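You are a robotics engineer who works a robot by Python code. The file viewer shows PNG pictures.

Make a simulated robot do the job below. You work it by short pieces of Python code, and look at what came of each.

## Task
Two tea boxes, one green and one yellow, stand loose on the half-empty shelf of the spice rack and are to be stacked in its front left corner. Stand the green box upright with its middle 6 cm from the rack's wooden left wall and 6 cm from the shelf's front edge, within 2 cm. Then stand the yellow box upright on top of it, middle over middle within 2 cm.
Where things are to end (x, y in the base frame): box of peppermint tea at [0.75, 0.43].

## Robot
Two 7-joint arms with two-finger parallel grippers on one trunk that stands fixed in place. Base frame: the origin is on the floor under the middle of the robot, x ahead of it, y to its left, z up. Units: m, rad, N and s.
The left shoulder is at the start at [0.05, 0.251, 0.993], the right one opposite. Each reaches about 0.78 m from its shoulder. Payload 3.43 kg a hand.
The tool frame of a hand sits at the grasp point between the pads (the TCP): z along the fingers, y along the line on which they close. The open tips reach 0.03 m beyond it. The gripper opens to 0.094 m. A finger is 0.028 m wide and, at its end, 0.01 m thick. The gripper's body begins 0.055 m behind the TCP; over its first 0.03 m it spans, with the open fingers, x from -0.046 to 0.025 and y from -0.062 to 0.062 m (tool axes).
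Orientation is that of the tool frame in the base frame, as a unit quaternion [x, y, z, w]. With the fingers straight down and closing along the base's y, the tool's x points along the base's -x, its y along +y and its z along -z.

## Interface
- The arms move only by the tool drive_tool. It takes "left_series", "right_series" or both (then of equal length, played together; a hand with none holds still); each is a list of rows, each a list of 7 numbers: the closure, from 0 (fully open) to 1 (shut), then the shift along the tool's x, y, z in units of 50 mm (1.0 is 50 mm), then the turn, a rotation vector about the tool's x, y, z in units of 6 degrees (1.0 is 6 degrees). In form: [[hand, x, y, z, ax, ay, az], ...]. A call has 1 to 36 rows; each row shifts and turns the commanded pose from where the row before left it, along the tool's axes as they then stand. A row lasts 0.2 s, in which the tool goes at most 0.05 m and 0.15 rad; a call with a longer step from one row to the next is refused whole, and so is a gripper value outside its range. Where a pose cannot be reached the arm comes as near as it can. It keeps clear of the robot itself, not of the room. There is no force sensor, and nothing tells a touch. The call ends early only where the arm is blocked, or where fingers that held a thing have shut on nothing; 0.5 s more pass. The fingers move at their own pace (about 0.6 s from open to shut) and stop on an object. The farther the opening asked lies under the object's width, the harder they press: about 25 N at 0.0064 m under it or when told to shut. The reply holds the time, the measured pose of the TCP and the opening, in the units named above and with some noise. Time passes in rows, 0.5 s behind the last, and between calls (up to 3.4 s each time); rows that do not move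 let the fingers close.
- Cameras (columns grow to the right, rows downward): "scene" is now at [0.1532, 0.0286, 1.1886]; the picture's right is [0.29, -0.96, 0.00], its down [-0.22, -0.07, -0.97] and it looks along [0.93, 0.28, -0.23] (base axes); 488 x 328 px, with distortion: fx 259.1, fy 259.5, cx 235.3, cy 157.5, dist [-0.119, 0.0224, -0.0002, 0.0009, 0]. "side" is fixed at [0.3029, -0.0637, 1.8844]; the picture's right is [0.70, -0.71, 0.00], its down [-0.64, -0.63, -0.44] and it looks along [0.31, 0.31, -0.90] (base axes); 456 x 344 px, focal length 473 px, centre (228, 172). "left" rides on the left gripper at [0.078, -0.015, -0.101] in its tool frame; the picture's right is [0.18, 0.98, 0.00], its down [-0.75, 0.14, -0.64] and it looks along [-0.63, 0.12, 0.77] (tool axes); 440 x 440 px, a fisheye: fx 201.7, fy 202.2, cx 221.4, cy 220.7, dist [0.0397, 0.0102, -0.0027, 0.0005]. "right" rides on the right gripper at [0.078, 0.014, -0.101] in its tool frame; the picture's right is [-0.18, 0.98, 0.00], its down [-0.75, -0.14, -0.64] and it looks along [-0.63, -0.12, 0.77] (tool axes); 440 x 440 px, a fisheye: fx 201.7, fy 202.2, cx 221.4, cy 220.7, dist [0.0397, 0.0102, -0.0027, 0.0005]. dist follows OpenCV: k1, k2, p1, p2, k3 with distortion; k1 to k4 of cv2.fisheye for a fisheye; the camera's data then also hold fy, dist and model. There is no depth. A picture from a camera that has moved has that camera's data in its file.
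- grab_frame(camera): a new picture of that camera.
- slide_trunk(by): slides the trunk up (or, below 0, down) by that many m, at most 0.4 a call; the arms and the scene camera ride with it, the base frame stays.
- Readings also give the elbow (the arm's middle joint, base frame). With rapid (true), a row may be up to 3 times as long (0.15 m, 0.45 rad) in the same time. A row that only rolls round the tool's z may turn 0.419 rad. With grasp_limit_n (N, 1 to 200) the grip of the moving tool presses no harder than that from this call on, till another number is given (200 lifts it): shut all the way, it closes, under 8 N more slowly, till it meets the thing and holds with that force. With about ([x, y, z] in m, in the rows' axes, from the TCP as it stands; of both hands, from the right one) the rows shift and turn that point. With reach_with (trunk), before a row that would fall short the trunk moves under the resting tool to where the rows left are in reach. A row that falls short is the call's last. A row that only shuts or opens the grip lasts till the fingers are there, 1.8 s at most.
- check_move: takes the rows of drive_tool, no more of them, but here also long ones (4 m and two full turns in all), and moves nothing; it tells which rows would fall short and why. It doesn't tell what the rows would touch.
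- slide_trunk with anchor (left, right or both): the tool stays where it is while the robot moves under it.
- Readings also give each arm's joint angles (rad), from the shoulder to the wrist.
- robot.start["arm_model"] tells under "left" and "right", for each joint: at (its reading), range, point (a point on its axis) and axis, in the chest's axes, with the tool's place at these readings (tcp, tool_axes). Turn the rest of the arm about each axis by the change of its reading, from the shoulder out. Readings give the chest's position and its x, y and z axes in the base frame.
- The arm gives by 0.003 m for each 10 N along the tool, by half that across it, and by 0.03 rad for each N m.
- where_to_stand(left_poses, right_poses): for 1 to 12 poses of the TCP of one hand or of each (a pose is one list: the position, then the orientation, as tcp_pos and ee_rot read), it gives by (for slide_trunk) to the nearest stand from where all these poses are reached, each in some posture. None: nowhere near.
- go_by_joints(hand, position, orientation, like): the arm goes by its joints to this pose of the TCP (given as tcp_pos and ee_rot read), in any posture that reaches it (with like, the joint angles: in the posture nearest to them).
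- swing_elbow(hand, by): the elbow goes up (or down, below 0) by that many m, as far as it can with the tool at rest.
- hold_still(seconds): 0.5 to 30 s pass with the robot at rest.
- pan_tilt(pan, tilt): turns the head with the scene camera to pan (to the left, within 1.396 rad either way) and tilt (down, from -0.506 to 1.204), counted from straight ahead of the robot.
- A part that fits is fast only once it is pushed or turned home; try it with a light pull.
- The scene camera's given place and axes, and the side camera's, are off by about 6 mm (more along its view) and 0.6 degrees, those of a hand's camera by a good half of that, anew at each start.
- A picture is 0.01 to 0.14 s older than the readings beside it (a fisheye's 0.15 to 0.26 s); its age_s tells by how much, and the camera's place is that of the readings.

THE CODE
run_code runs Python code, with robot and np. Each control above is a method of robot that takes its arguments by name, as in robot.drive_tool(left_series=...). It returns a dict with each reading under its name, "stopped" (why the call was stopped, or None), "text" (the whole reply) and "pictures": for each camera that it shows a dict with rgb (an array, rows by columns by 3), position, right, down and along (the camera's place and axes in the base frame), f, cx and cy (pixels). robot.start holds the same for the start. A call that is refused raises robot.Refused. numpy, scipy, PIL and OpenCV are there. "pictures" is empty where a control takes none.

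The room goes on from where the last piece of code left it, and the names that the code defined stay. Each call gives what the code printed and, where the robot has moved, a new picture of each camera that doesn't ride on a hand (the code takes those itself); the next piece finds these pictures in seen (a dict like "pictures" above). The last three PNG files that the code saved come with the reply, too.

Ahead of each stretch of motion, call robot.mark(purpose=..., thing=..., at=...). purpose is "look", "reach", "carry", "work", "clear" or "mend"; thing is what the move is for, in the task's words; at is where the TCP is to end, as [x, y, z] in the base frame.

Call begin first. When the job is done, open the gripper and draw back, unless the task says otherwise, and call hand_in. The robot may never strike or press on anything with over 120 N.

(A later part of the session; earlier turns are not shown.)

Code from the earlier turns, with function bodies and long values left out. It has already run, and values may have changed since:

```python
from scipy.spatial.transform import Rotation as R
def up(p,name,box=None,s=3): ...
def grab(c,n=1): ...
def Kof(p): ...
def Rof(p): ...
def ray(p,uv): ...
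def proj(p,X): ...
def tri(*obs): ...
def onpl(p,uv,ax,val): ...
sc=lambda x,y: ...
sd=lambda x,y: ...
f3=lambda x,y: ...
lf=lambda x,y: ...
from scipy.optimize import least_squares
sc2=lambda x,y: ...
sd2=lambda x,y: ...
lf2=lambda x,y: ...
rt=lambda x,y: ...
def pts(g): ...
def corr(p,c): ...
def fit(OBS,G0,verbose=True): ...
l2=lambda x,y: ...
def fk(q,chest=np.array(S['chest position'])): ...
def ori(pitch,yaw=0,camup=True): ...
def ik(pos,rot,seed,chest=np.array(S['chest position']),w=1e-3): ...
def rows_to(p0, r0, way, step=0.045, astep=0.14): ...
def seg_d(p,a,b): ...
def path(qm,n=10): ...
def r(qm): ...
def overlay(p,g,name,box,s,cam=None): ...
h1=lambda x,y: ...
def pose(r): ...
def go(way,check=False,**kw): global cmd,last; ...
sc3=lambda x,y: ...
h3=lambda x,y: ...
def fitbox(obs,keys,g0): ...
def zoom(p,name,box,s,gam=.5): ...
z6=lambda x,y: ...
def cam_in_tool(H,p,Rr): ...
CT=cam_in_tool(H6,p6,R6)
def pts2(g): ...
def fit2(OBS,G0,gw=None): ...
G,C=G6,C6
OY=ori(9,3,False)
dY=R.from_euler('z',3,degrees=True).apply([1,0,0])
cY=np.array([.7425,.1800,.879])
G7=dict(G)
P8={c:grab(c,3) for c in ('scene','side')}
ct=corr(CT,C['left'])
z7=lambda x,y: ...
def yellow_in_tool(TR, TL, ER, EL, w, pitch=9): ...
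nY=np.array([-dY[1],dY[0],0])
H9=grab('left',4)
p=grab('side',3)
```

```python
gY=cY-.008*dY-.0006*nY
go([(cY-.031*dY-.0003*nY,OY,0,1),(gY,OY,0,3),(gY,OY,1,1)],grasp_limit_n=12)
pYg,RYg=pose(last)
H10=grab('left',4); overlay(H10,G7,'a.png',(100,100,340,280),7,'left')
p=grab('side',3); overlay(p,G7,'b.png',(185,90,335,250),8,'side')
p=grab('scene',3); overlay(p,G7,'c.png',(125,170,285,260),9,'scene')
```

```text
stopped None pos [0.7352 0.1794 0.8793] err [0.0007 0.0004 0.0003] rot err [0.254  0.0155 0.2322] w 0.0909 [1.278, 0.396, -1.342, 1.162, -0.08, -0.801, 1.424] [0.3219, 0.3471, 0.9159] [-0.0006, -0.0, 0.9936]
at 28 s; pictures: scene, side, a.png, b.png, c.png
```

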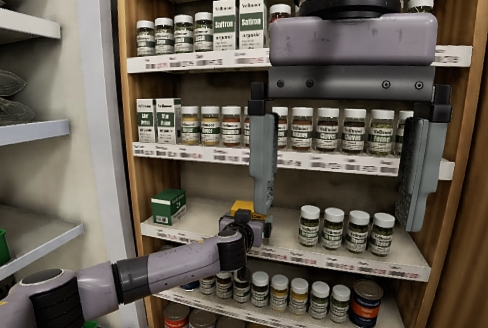

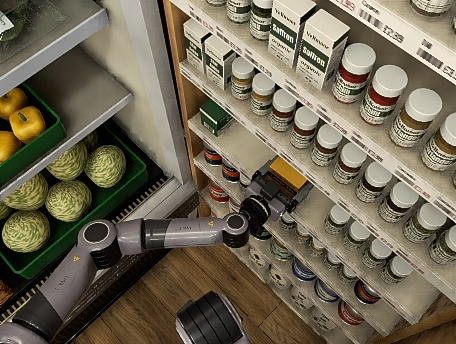

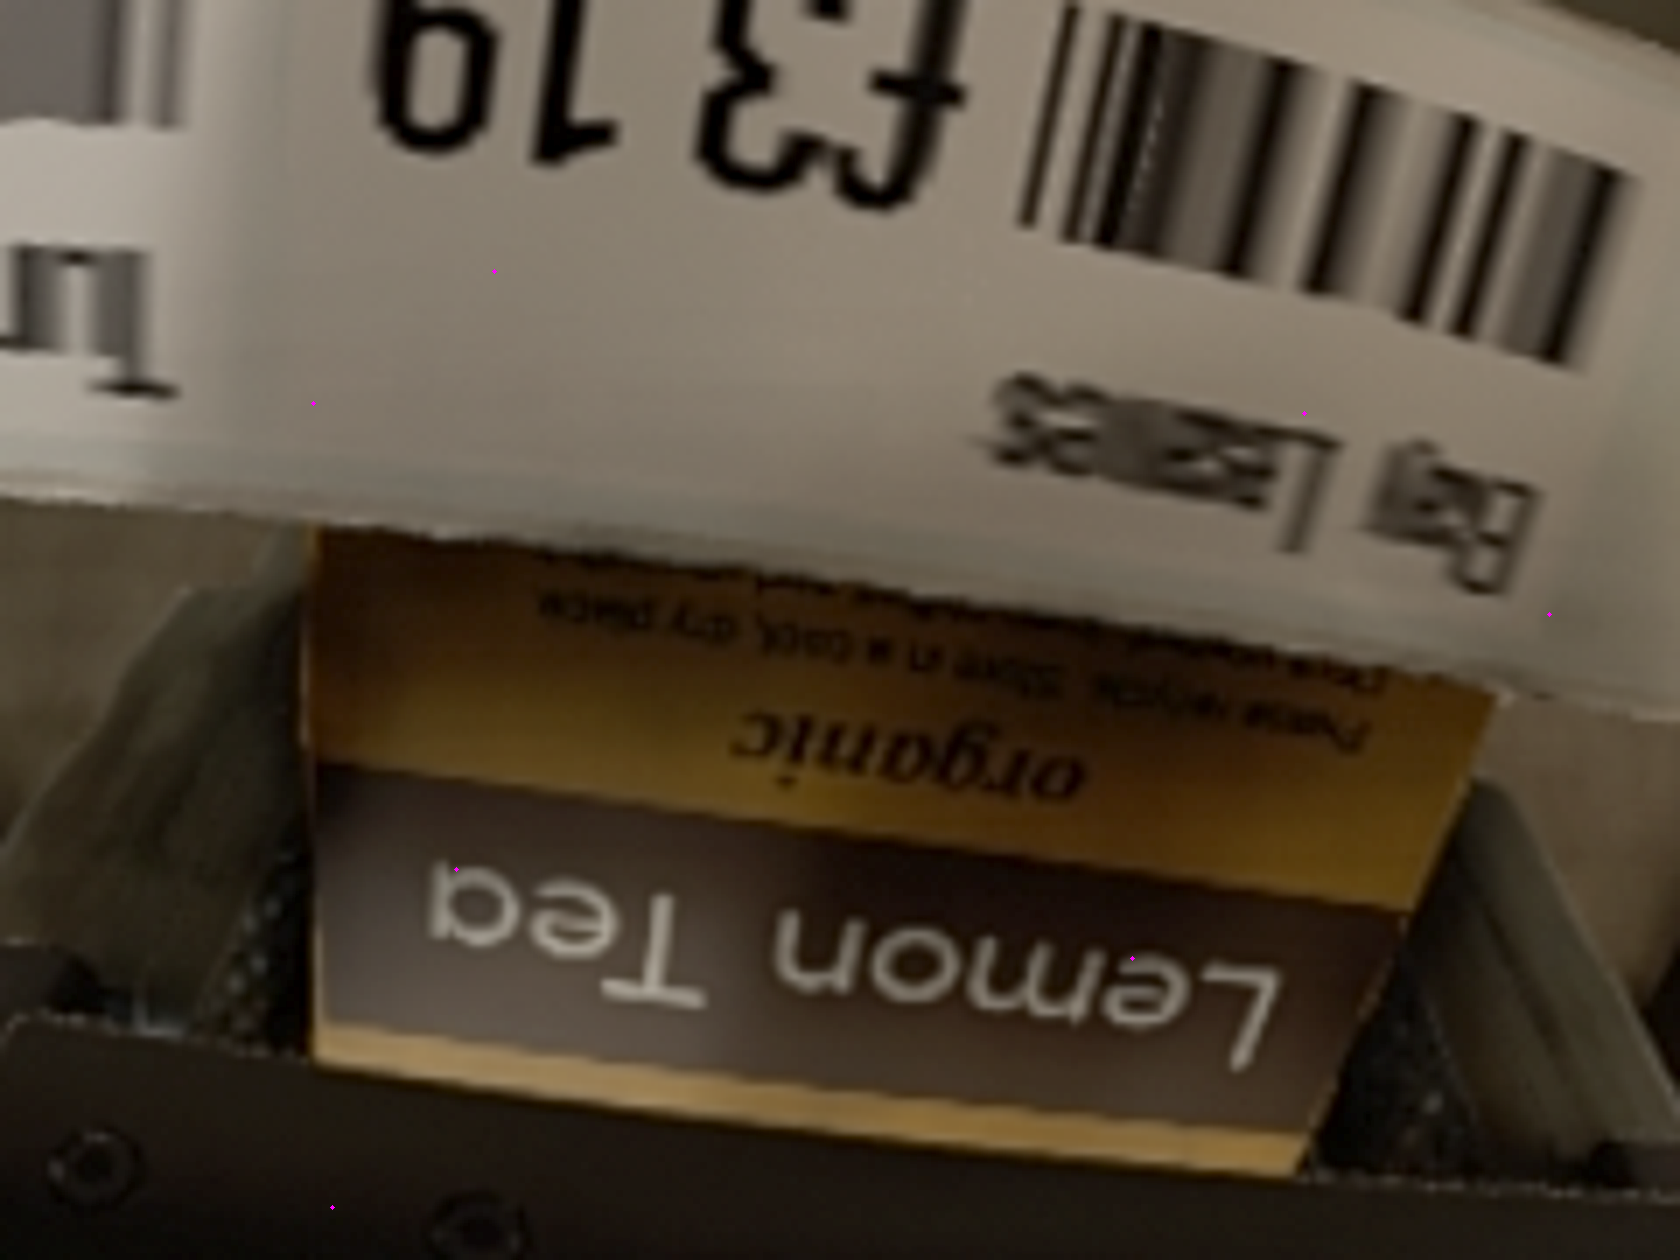

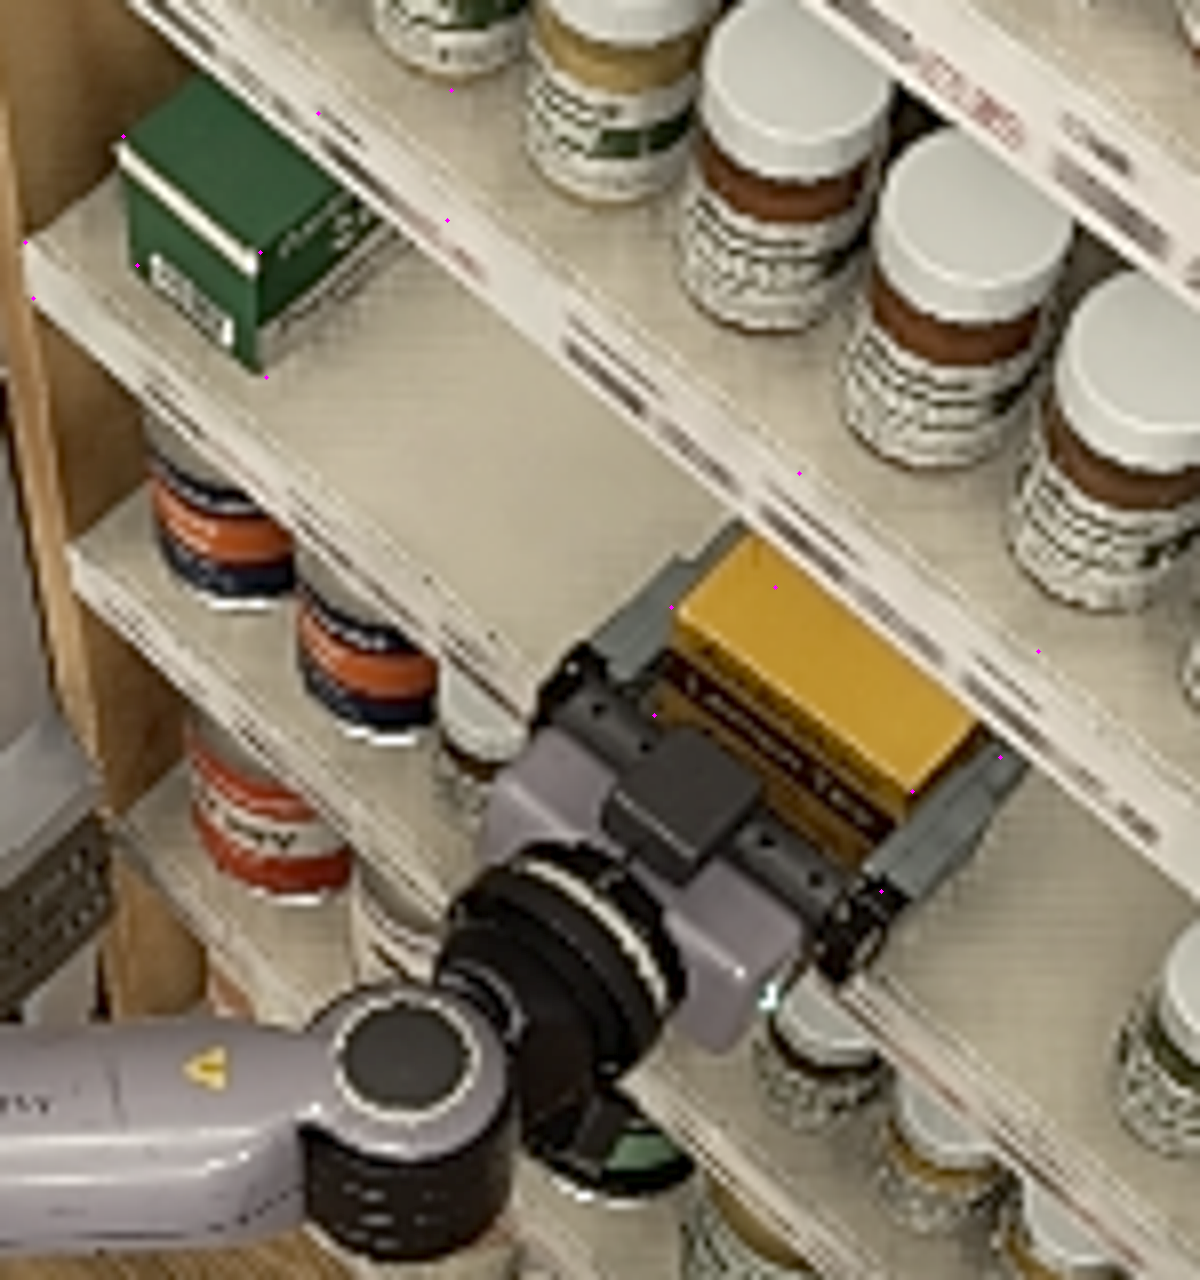

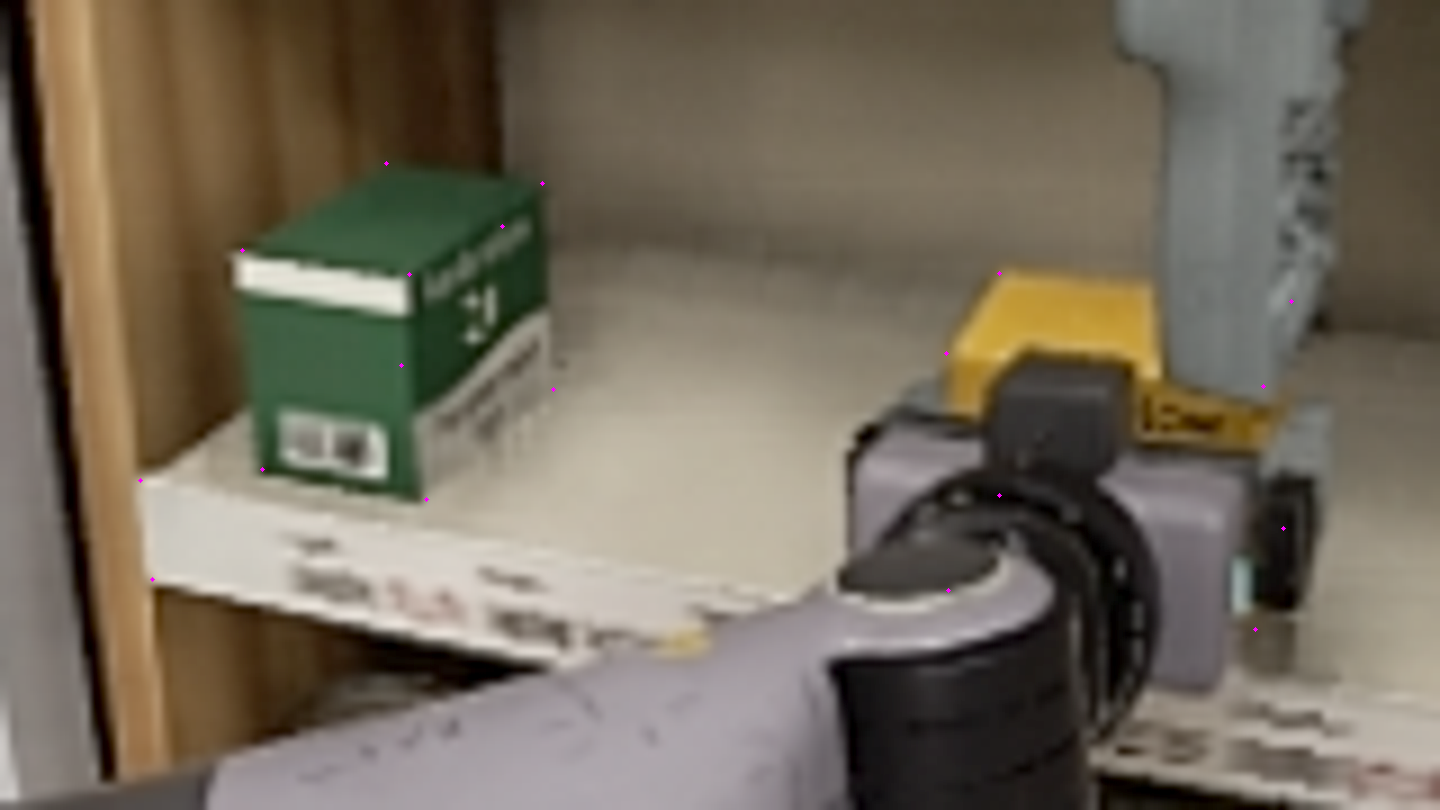

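```python
OP=ori(9,0,False)
pY=np.array([.7435,.415,.9525])
way=[(gY+[0,.003,.014],OY,1,1),([.738,.235,.94],ori(9,2,False),1,3),([.741,.30,.965],ori(9,1,False),1,2),([.7435,.39,.966],OP,1,3),([.7435,.410,.964],OP,1,2)]
go(way+[(pY,OP,1)],check=True)
robot.mark(purpose='carry',thing='yellow tea box',at=pY.tolist())
go(way,grasp_limit_n=12)
H11=grab('left',4); overlay(H11,G7,'a.png',(0,0,440,440),3,'left'); zoom(H11,'c.png',(120,50,400,290),6,.6)
p=grab('scene',3); overlay(p,G7,'b.png',(100,140,240,250),9,'scene')
```

```text
every row is in reach
stopped None pos [0.7419 0.4095 0.9634] err [-0.0016 -0.0005 -0.0006] rot err [-0.049  -0.0783  0.4102] w 0.0911 [1.532, 0.812, -1.487, 1.04, 0.642, -0.302, 0.894] [0.2684, 0.4531, 0.9824] [-0.0002, -0.0008, 0.9923]
at 30 s; pictures: scene, side, a.png, c.png, b.png
```

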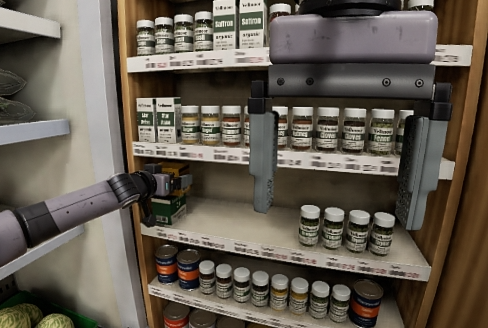

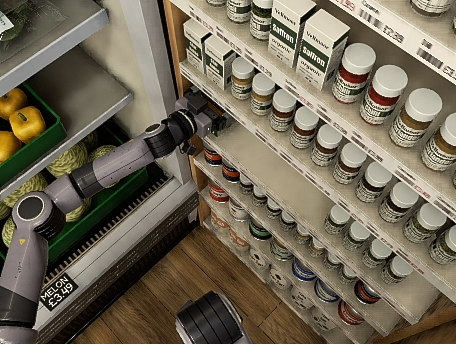

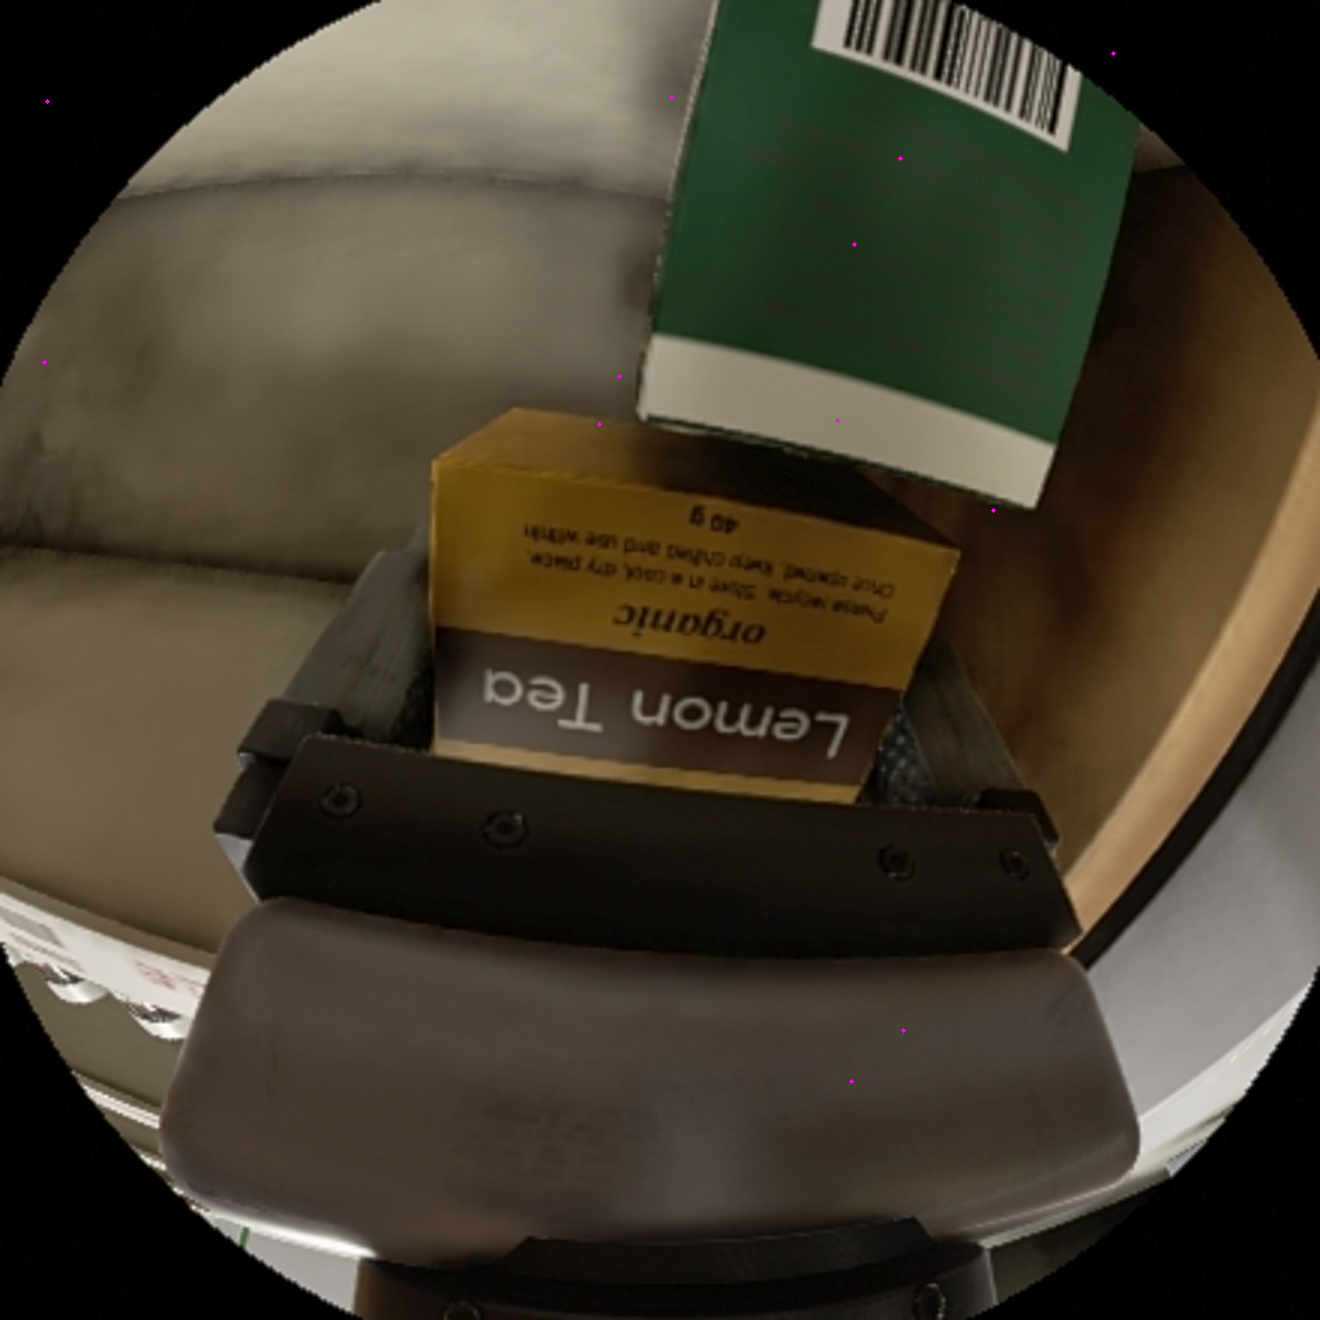

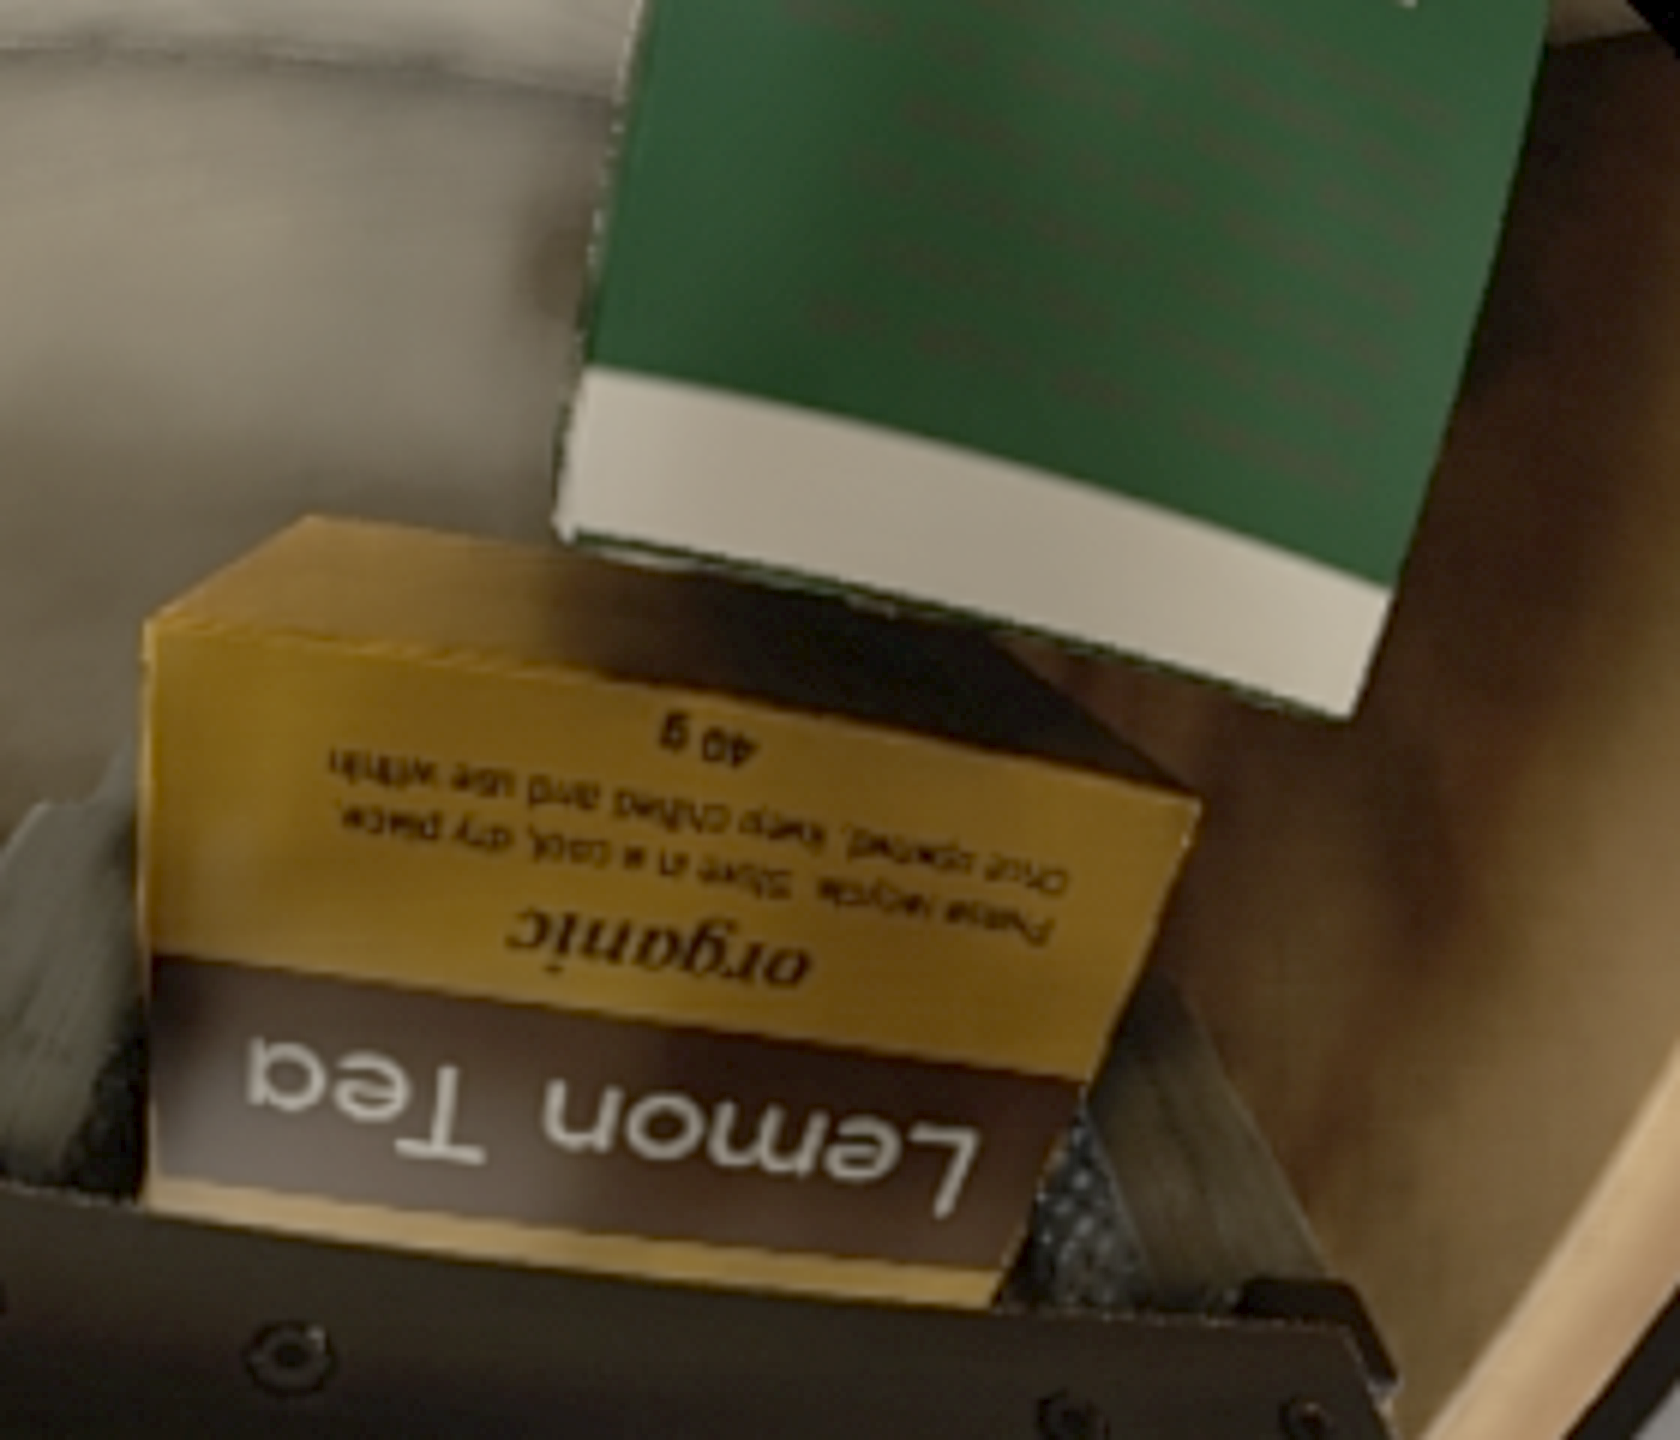

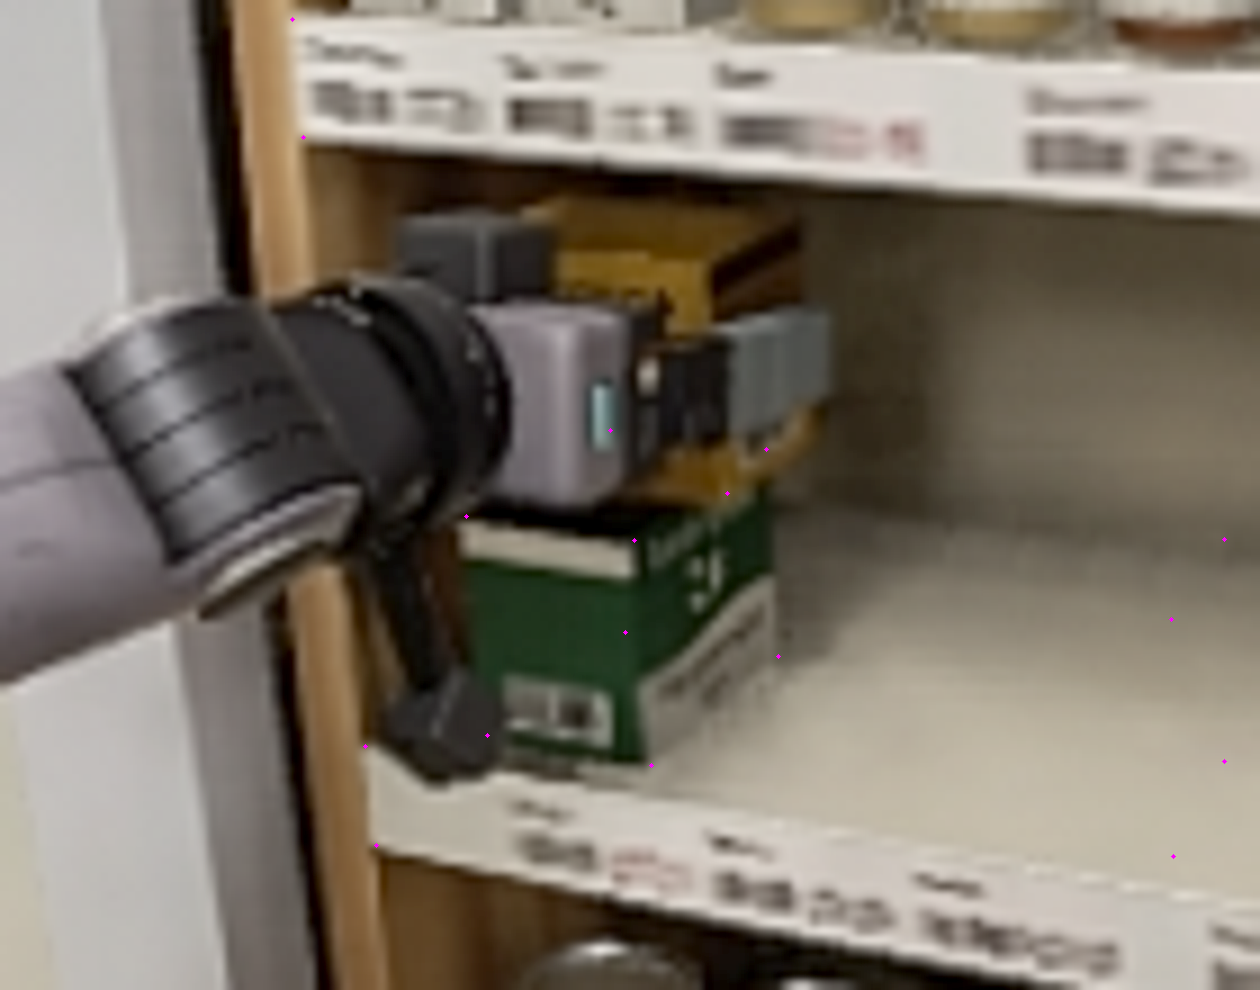

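```python
Lv=ori(9,0,False); ql=dict(ct); ql['position']=Lv.apply(ct['position']); ql['right'],ql['down'],ql['along']=(Lv.as_matrix()@Rof(ct)).T
zc=lambda x,y:(120+x/6-.5,50+y/6-.5)
def pair(a,b,w):
    o,da=ray(ql,a); _,db=ray(ql,b); da/=da[0]; db/=db[0]; t=w/np.linalg.norm(db-da); return o+t*da,o+t*db,o+t*(da+db)/2
for w in (.0597,.061): print('green top front',pair(zc(560,545),zc(1352,725),w))
for w in (.0875,.089): print('yellow bottom front',pair(zc(143,620),zc(1203,800),w))
for x in (-.050,-.053):
    print('wall',[onpl(ql,f3(*uv),0,x) for uv in [(1300,455),(1200,650),(1075,860)]])
print('fridge',[onpl(ql,f3(*uv),1,.105) for uv in [(1300,690),(1100,955)]])
```

```text
green top front (array([-0.0358, -0.0141, -0.0502]), array([-0.0358,  0.0456, -0.0509]), array([-0.0358,  0.0158, -0.0506]))
green top front (array([-0.0341, -0.014 , -0.05  ]), array([-0.0341,  0.0469, -0.0507]), array([-0.0341,  0.0165, -0.0503]))
yellow bottom front (array([-0.0237, -0.0444, -0.0388]), array([-0.0237,  0.0431, -0.0392]), array([-0.0237, -0.0007, -0.039 ]))
yellow bottom front (array([-0.0222, -0.0449, -0.0384]), array([-0.0222,  0.0441, -0.0388]), array([-0.0222, -0.0004, -0.0386]))
wall [array([-0.05  ,  0.0823, -0.0763]), array([-0.05  ,  0.0794, -0.0409]), array([-0.05  ,  0.0827,  0.0077])]
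wall [array([-0.053 ,  0.0777, -0.0756]), array([-0.053 ,  0.0749, -0.0419]), array([-0.053 ,  0.078 ,  0.0044])]
fridge [array([-0.0577,  0.105 , -0.0415]), array([-0.0586,  0.105 ,  0.0316])]
at 30 s; pictures: none, as the robot has not moved
```

```python
pY=np.array([.7435,.4185,.9515])
robot.mark(purpose='carry',thing='yellow tea box',at=pY.tolist())
go([([.7435,.4185,.958],OP,1,2),(pY,OP,1,2)],grasp_limit_n=12)
H12=grab('left',4); zoom(H12,'c.png',(120,50,400,290),6,.6); zoom(H12,'a.png',(0,0,440,440),3,.7)
p=grab('scene',3); overlay(p,G7,'b.png',(100,140,240,250),9,'scene')
```

```text
stopped None pos [0.743  0.4183 0.9532] err [-0.0005 -0.0002  0.0017] rot err [ 0.1488 -0.0783 -0.1743] w 0.0911 [1.515, 0.812, -1.499, 1.004, 0.665, -0.248, 0.869] [0.2691, 0.4525, 0.9812] [-0.0005, -0.0009, 0.9924]
at 32 s; pictures: scene, side, c.png, a.png, b.png
```

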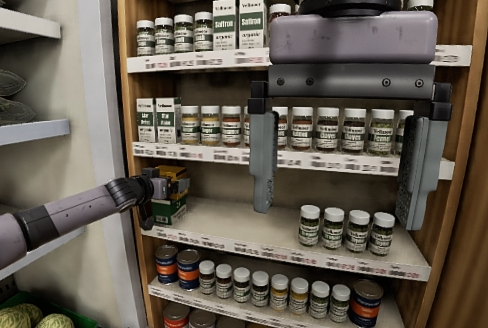

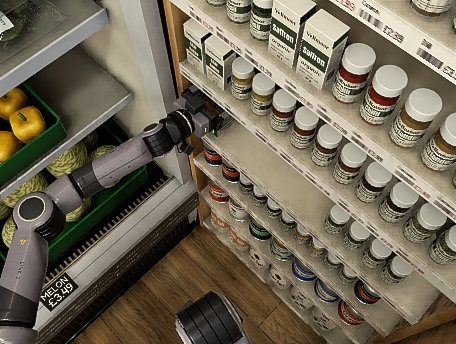

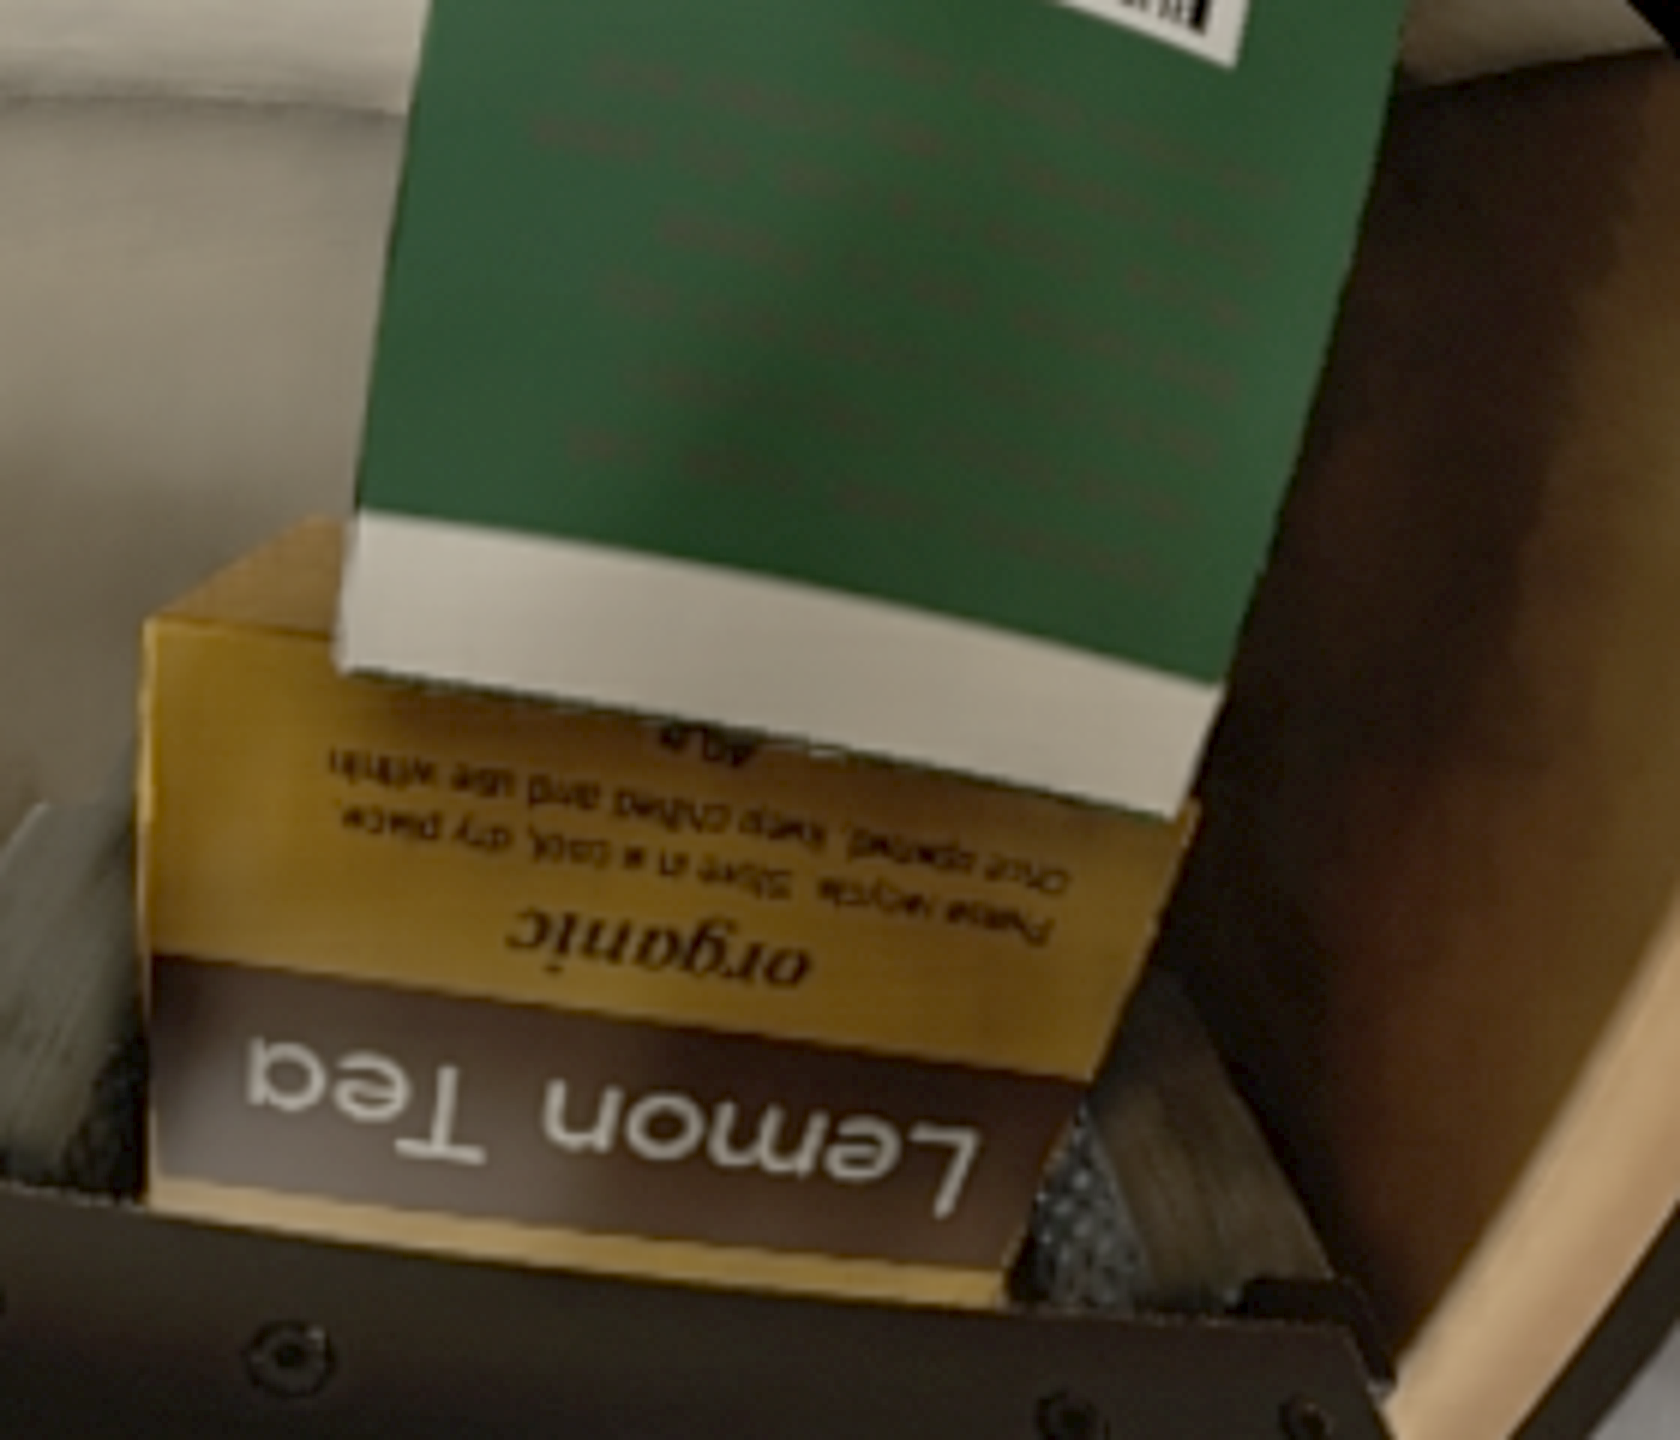

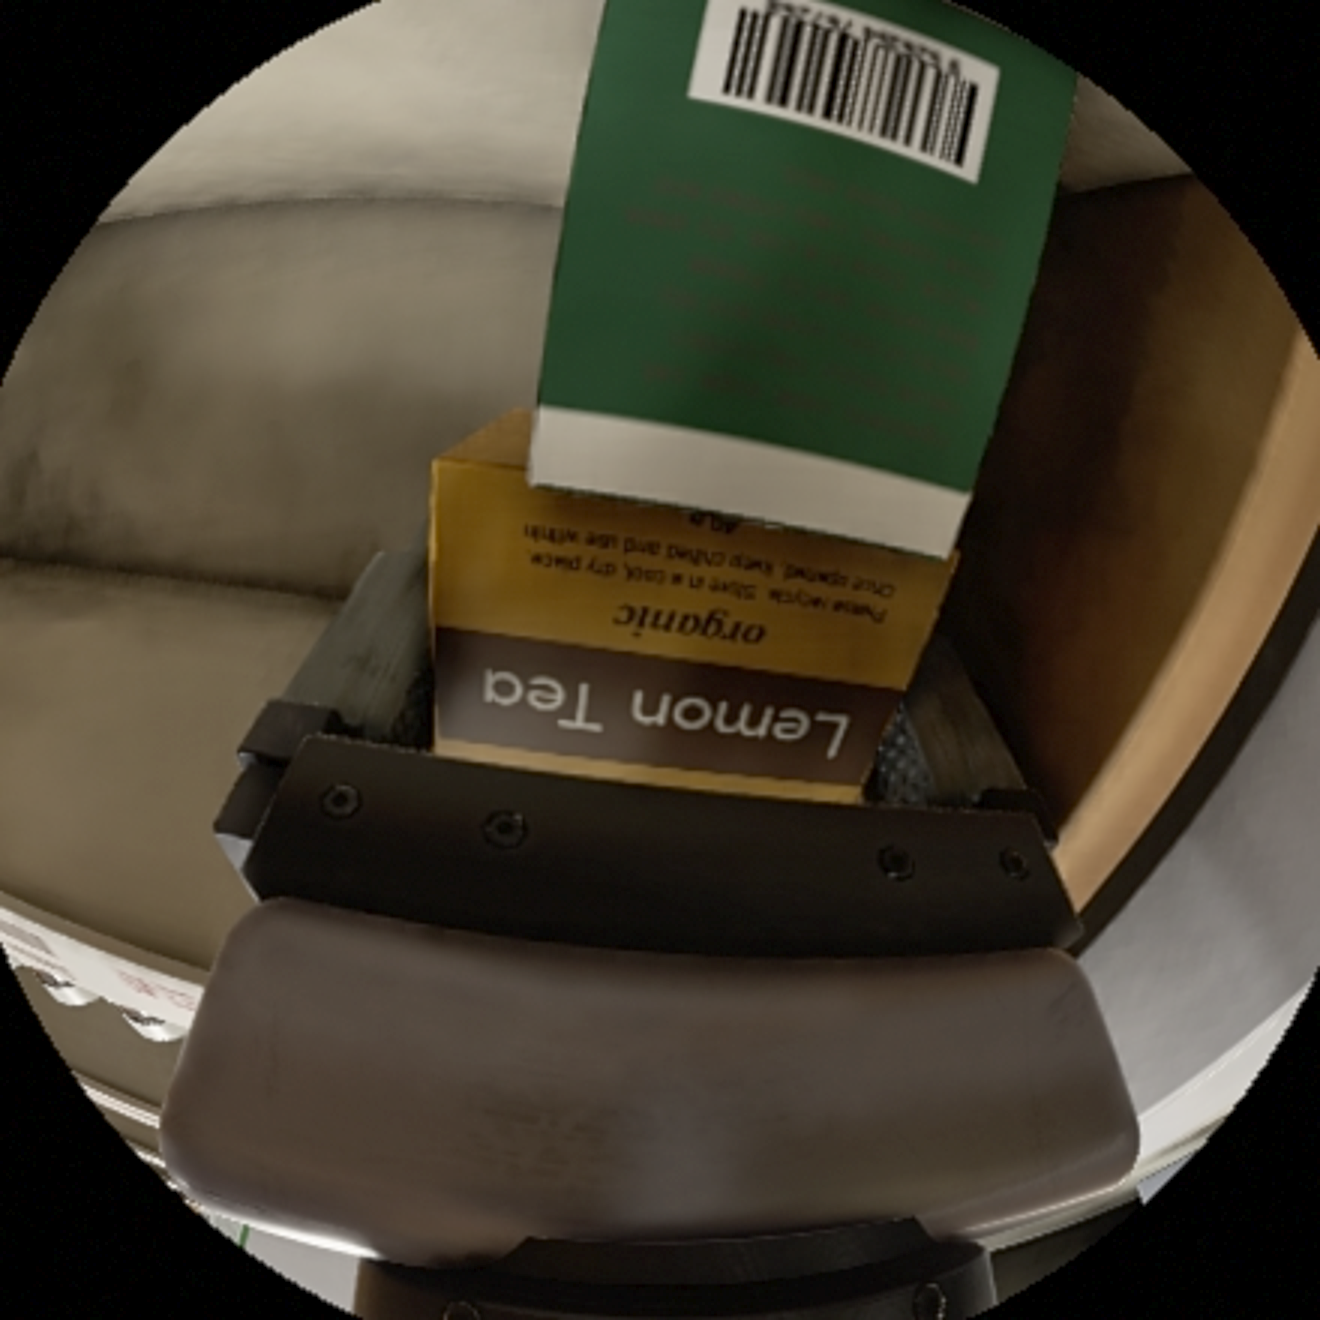

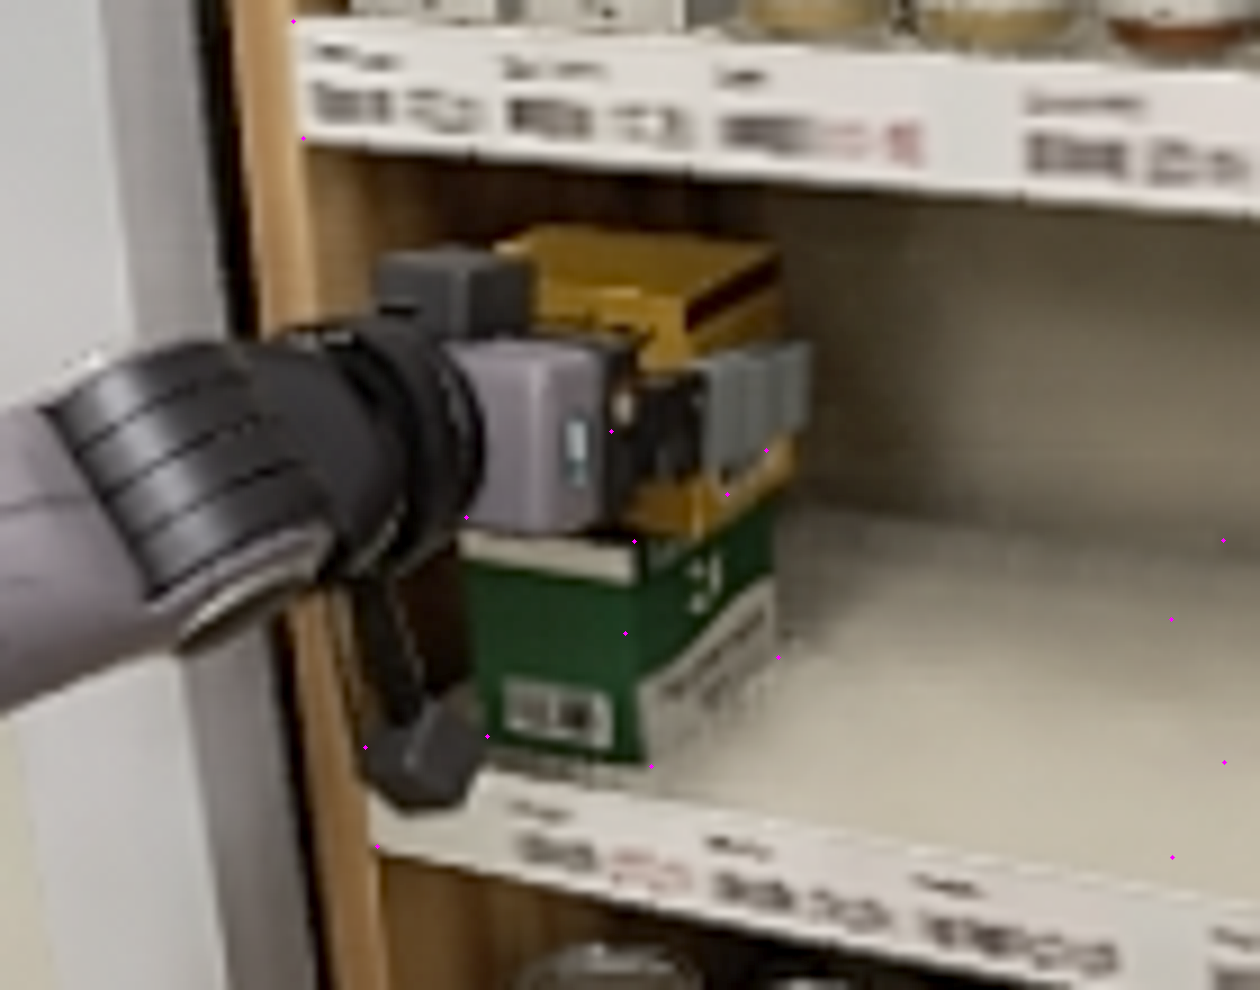

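```python
gt=pair(zc(336,668),zc(1175,822),.0597); print(gt)
gap=-0.039-gt[2][2]; print('gap',gap)
if gap<0.0025:
    robot.mark(purpose='clear',thing='yellow tea box',at=[.58,.40,.955])
    go([(pY,OP,0,1)])
    if last['left_width']>0.0933:
        go([(pY+[-.012,0,0],OP,0,2),(pY+[-.036,0,0],OP,0,2)])
H13=grab('left',4); zoom(H13,'a.png',(0,0,440,440),3,.7)
p=grab('scene',3); overlay(p,G7,'b.png',(100,140,240,250),9,'scene')
```

```text
(array([-0.0371, -0.0271, -0.0405]), array([-0.0371,  0.0326, -0.0405]), array([-0.0371,  0.0028, -0.0405]))
gap 0.0015081664875054024
stopped None pos [0.7421 0.4188 0.9514] err [-0.0014  0.0003 -0.0001] rot err [ 0.236  -0.0783 -0.0998] w 0.094 [1.504, 0.813, -1.489, 1.007, 0.649, -0.248, 0.876] [0.2683, 0.4548, 0.9789] [-0.0003, -0.0009, 0.9923]
stopped None pos [0.7063 0.4179 0.9521] err [-0.0012 -0.0006  0.0006] rot err [ 0.236  -0.0783 -0.0998] w 0.094 [1.45, 0.951, -1.412, 1.253, 0.494, -0.349, 1.005] [0.2355, 0.4809, 0.9759] [0.0004, 0.0002, 0.9927]
at 34 s; pictures: scene, side, a.png, b.png
```

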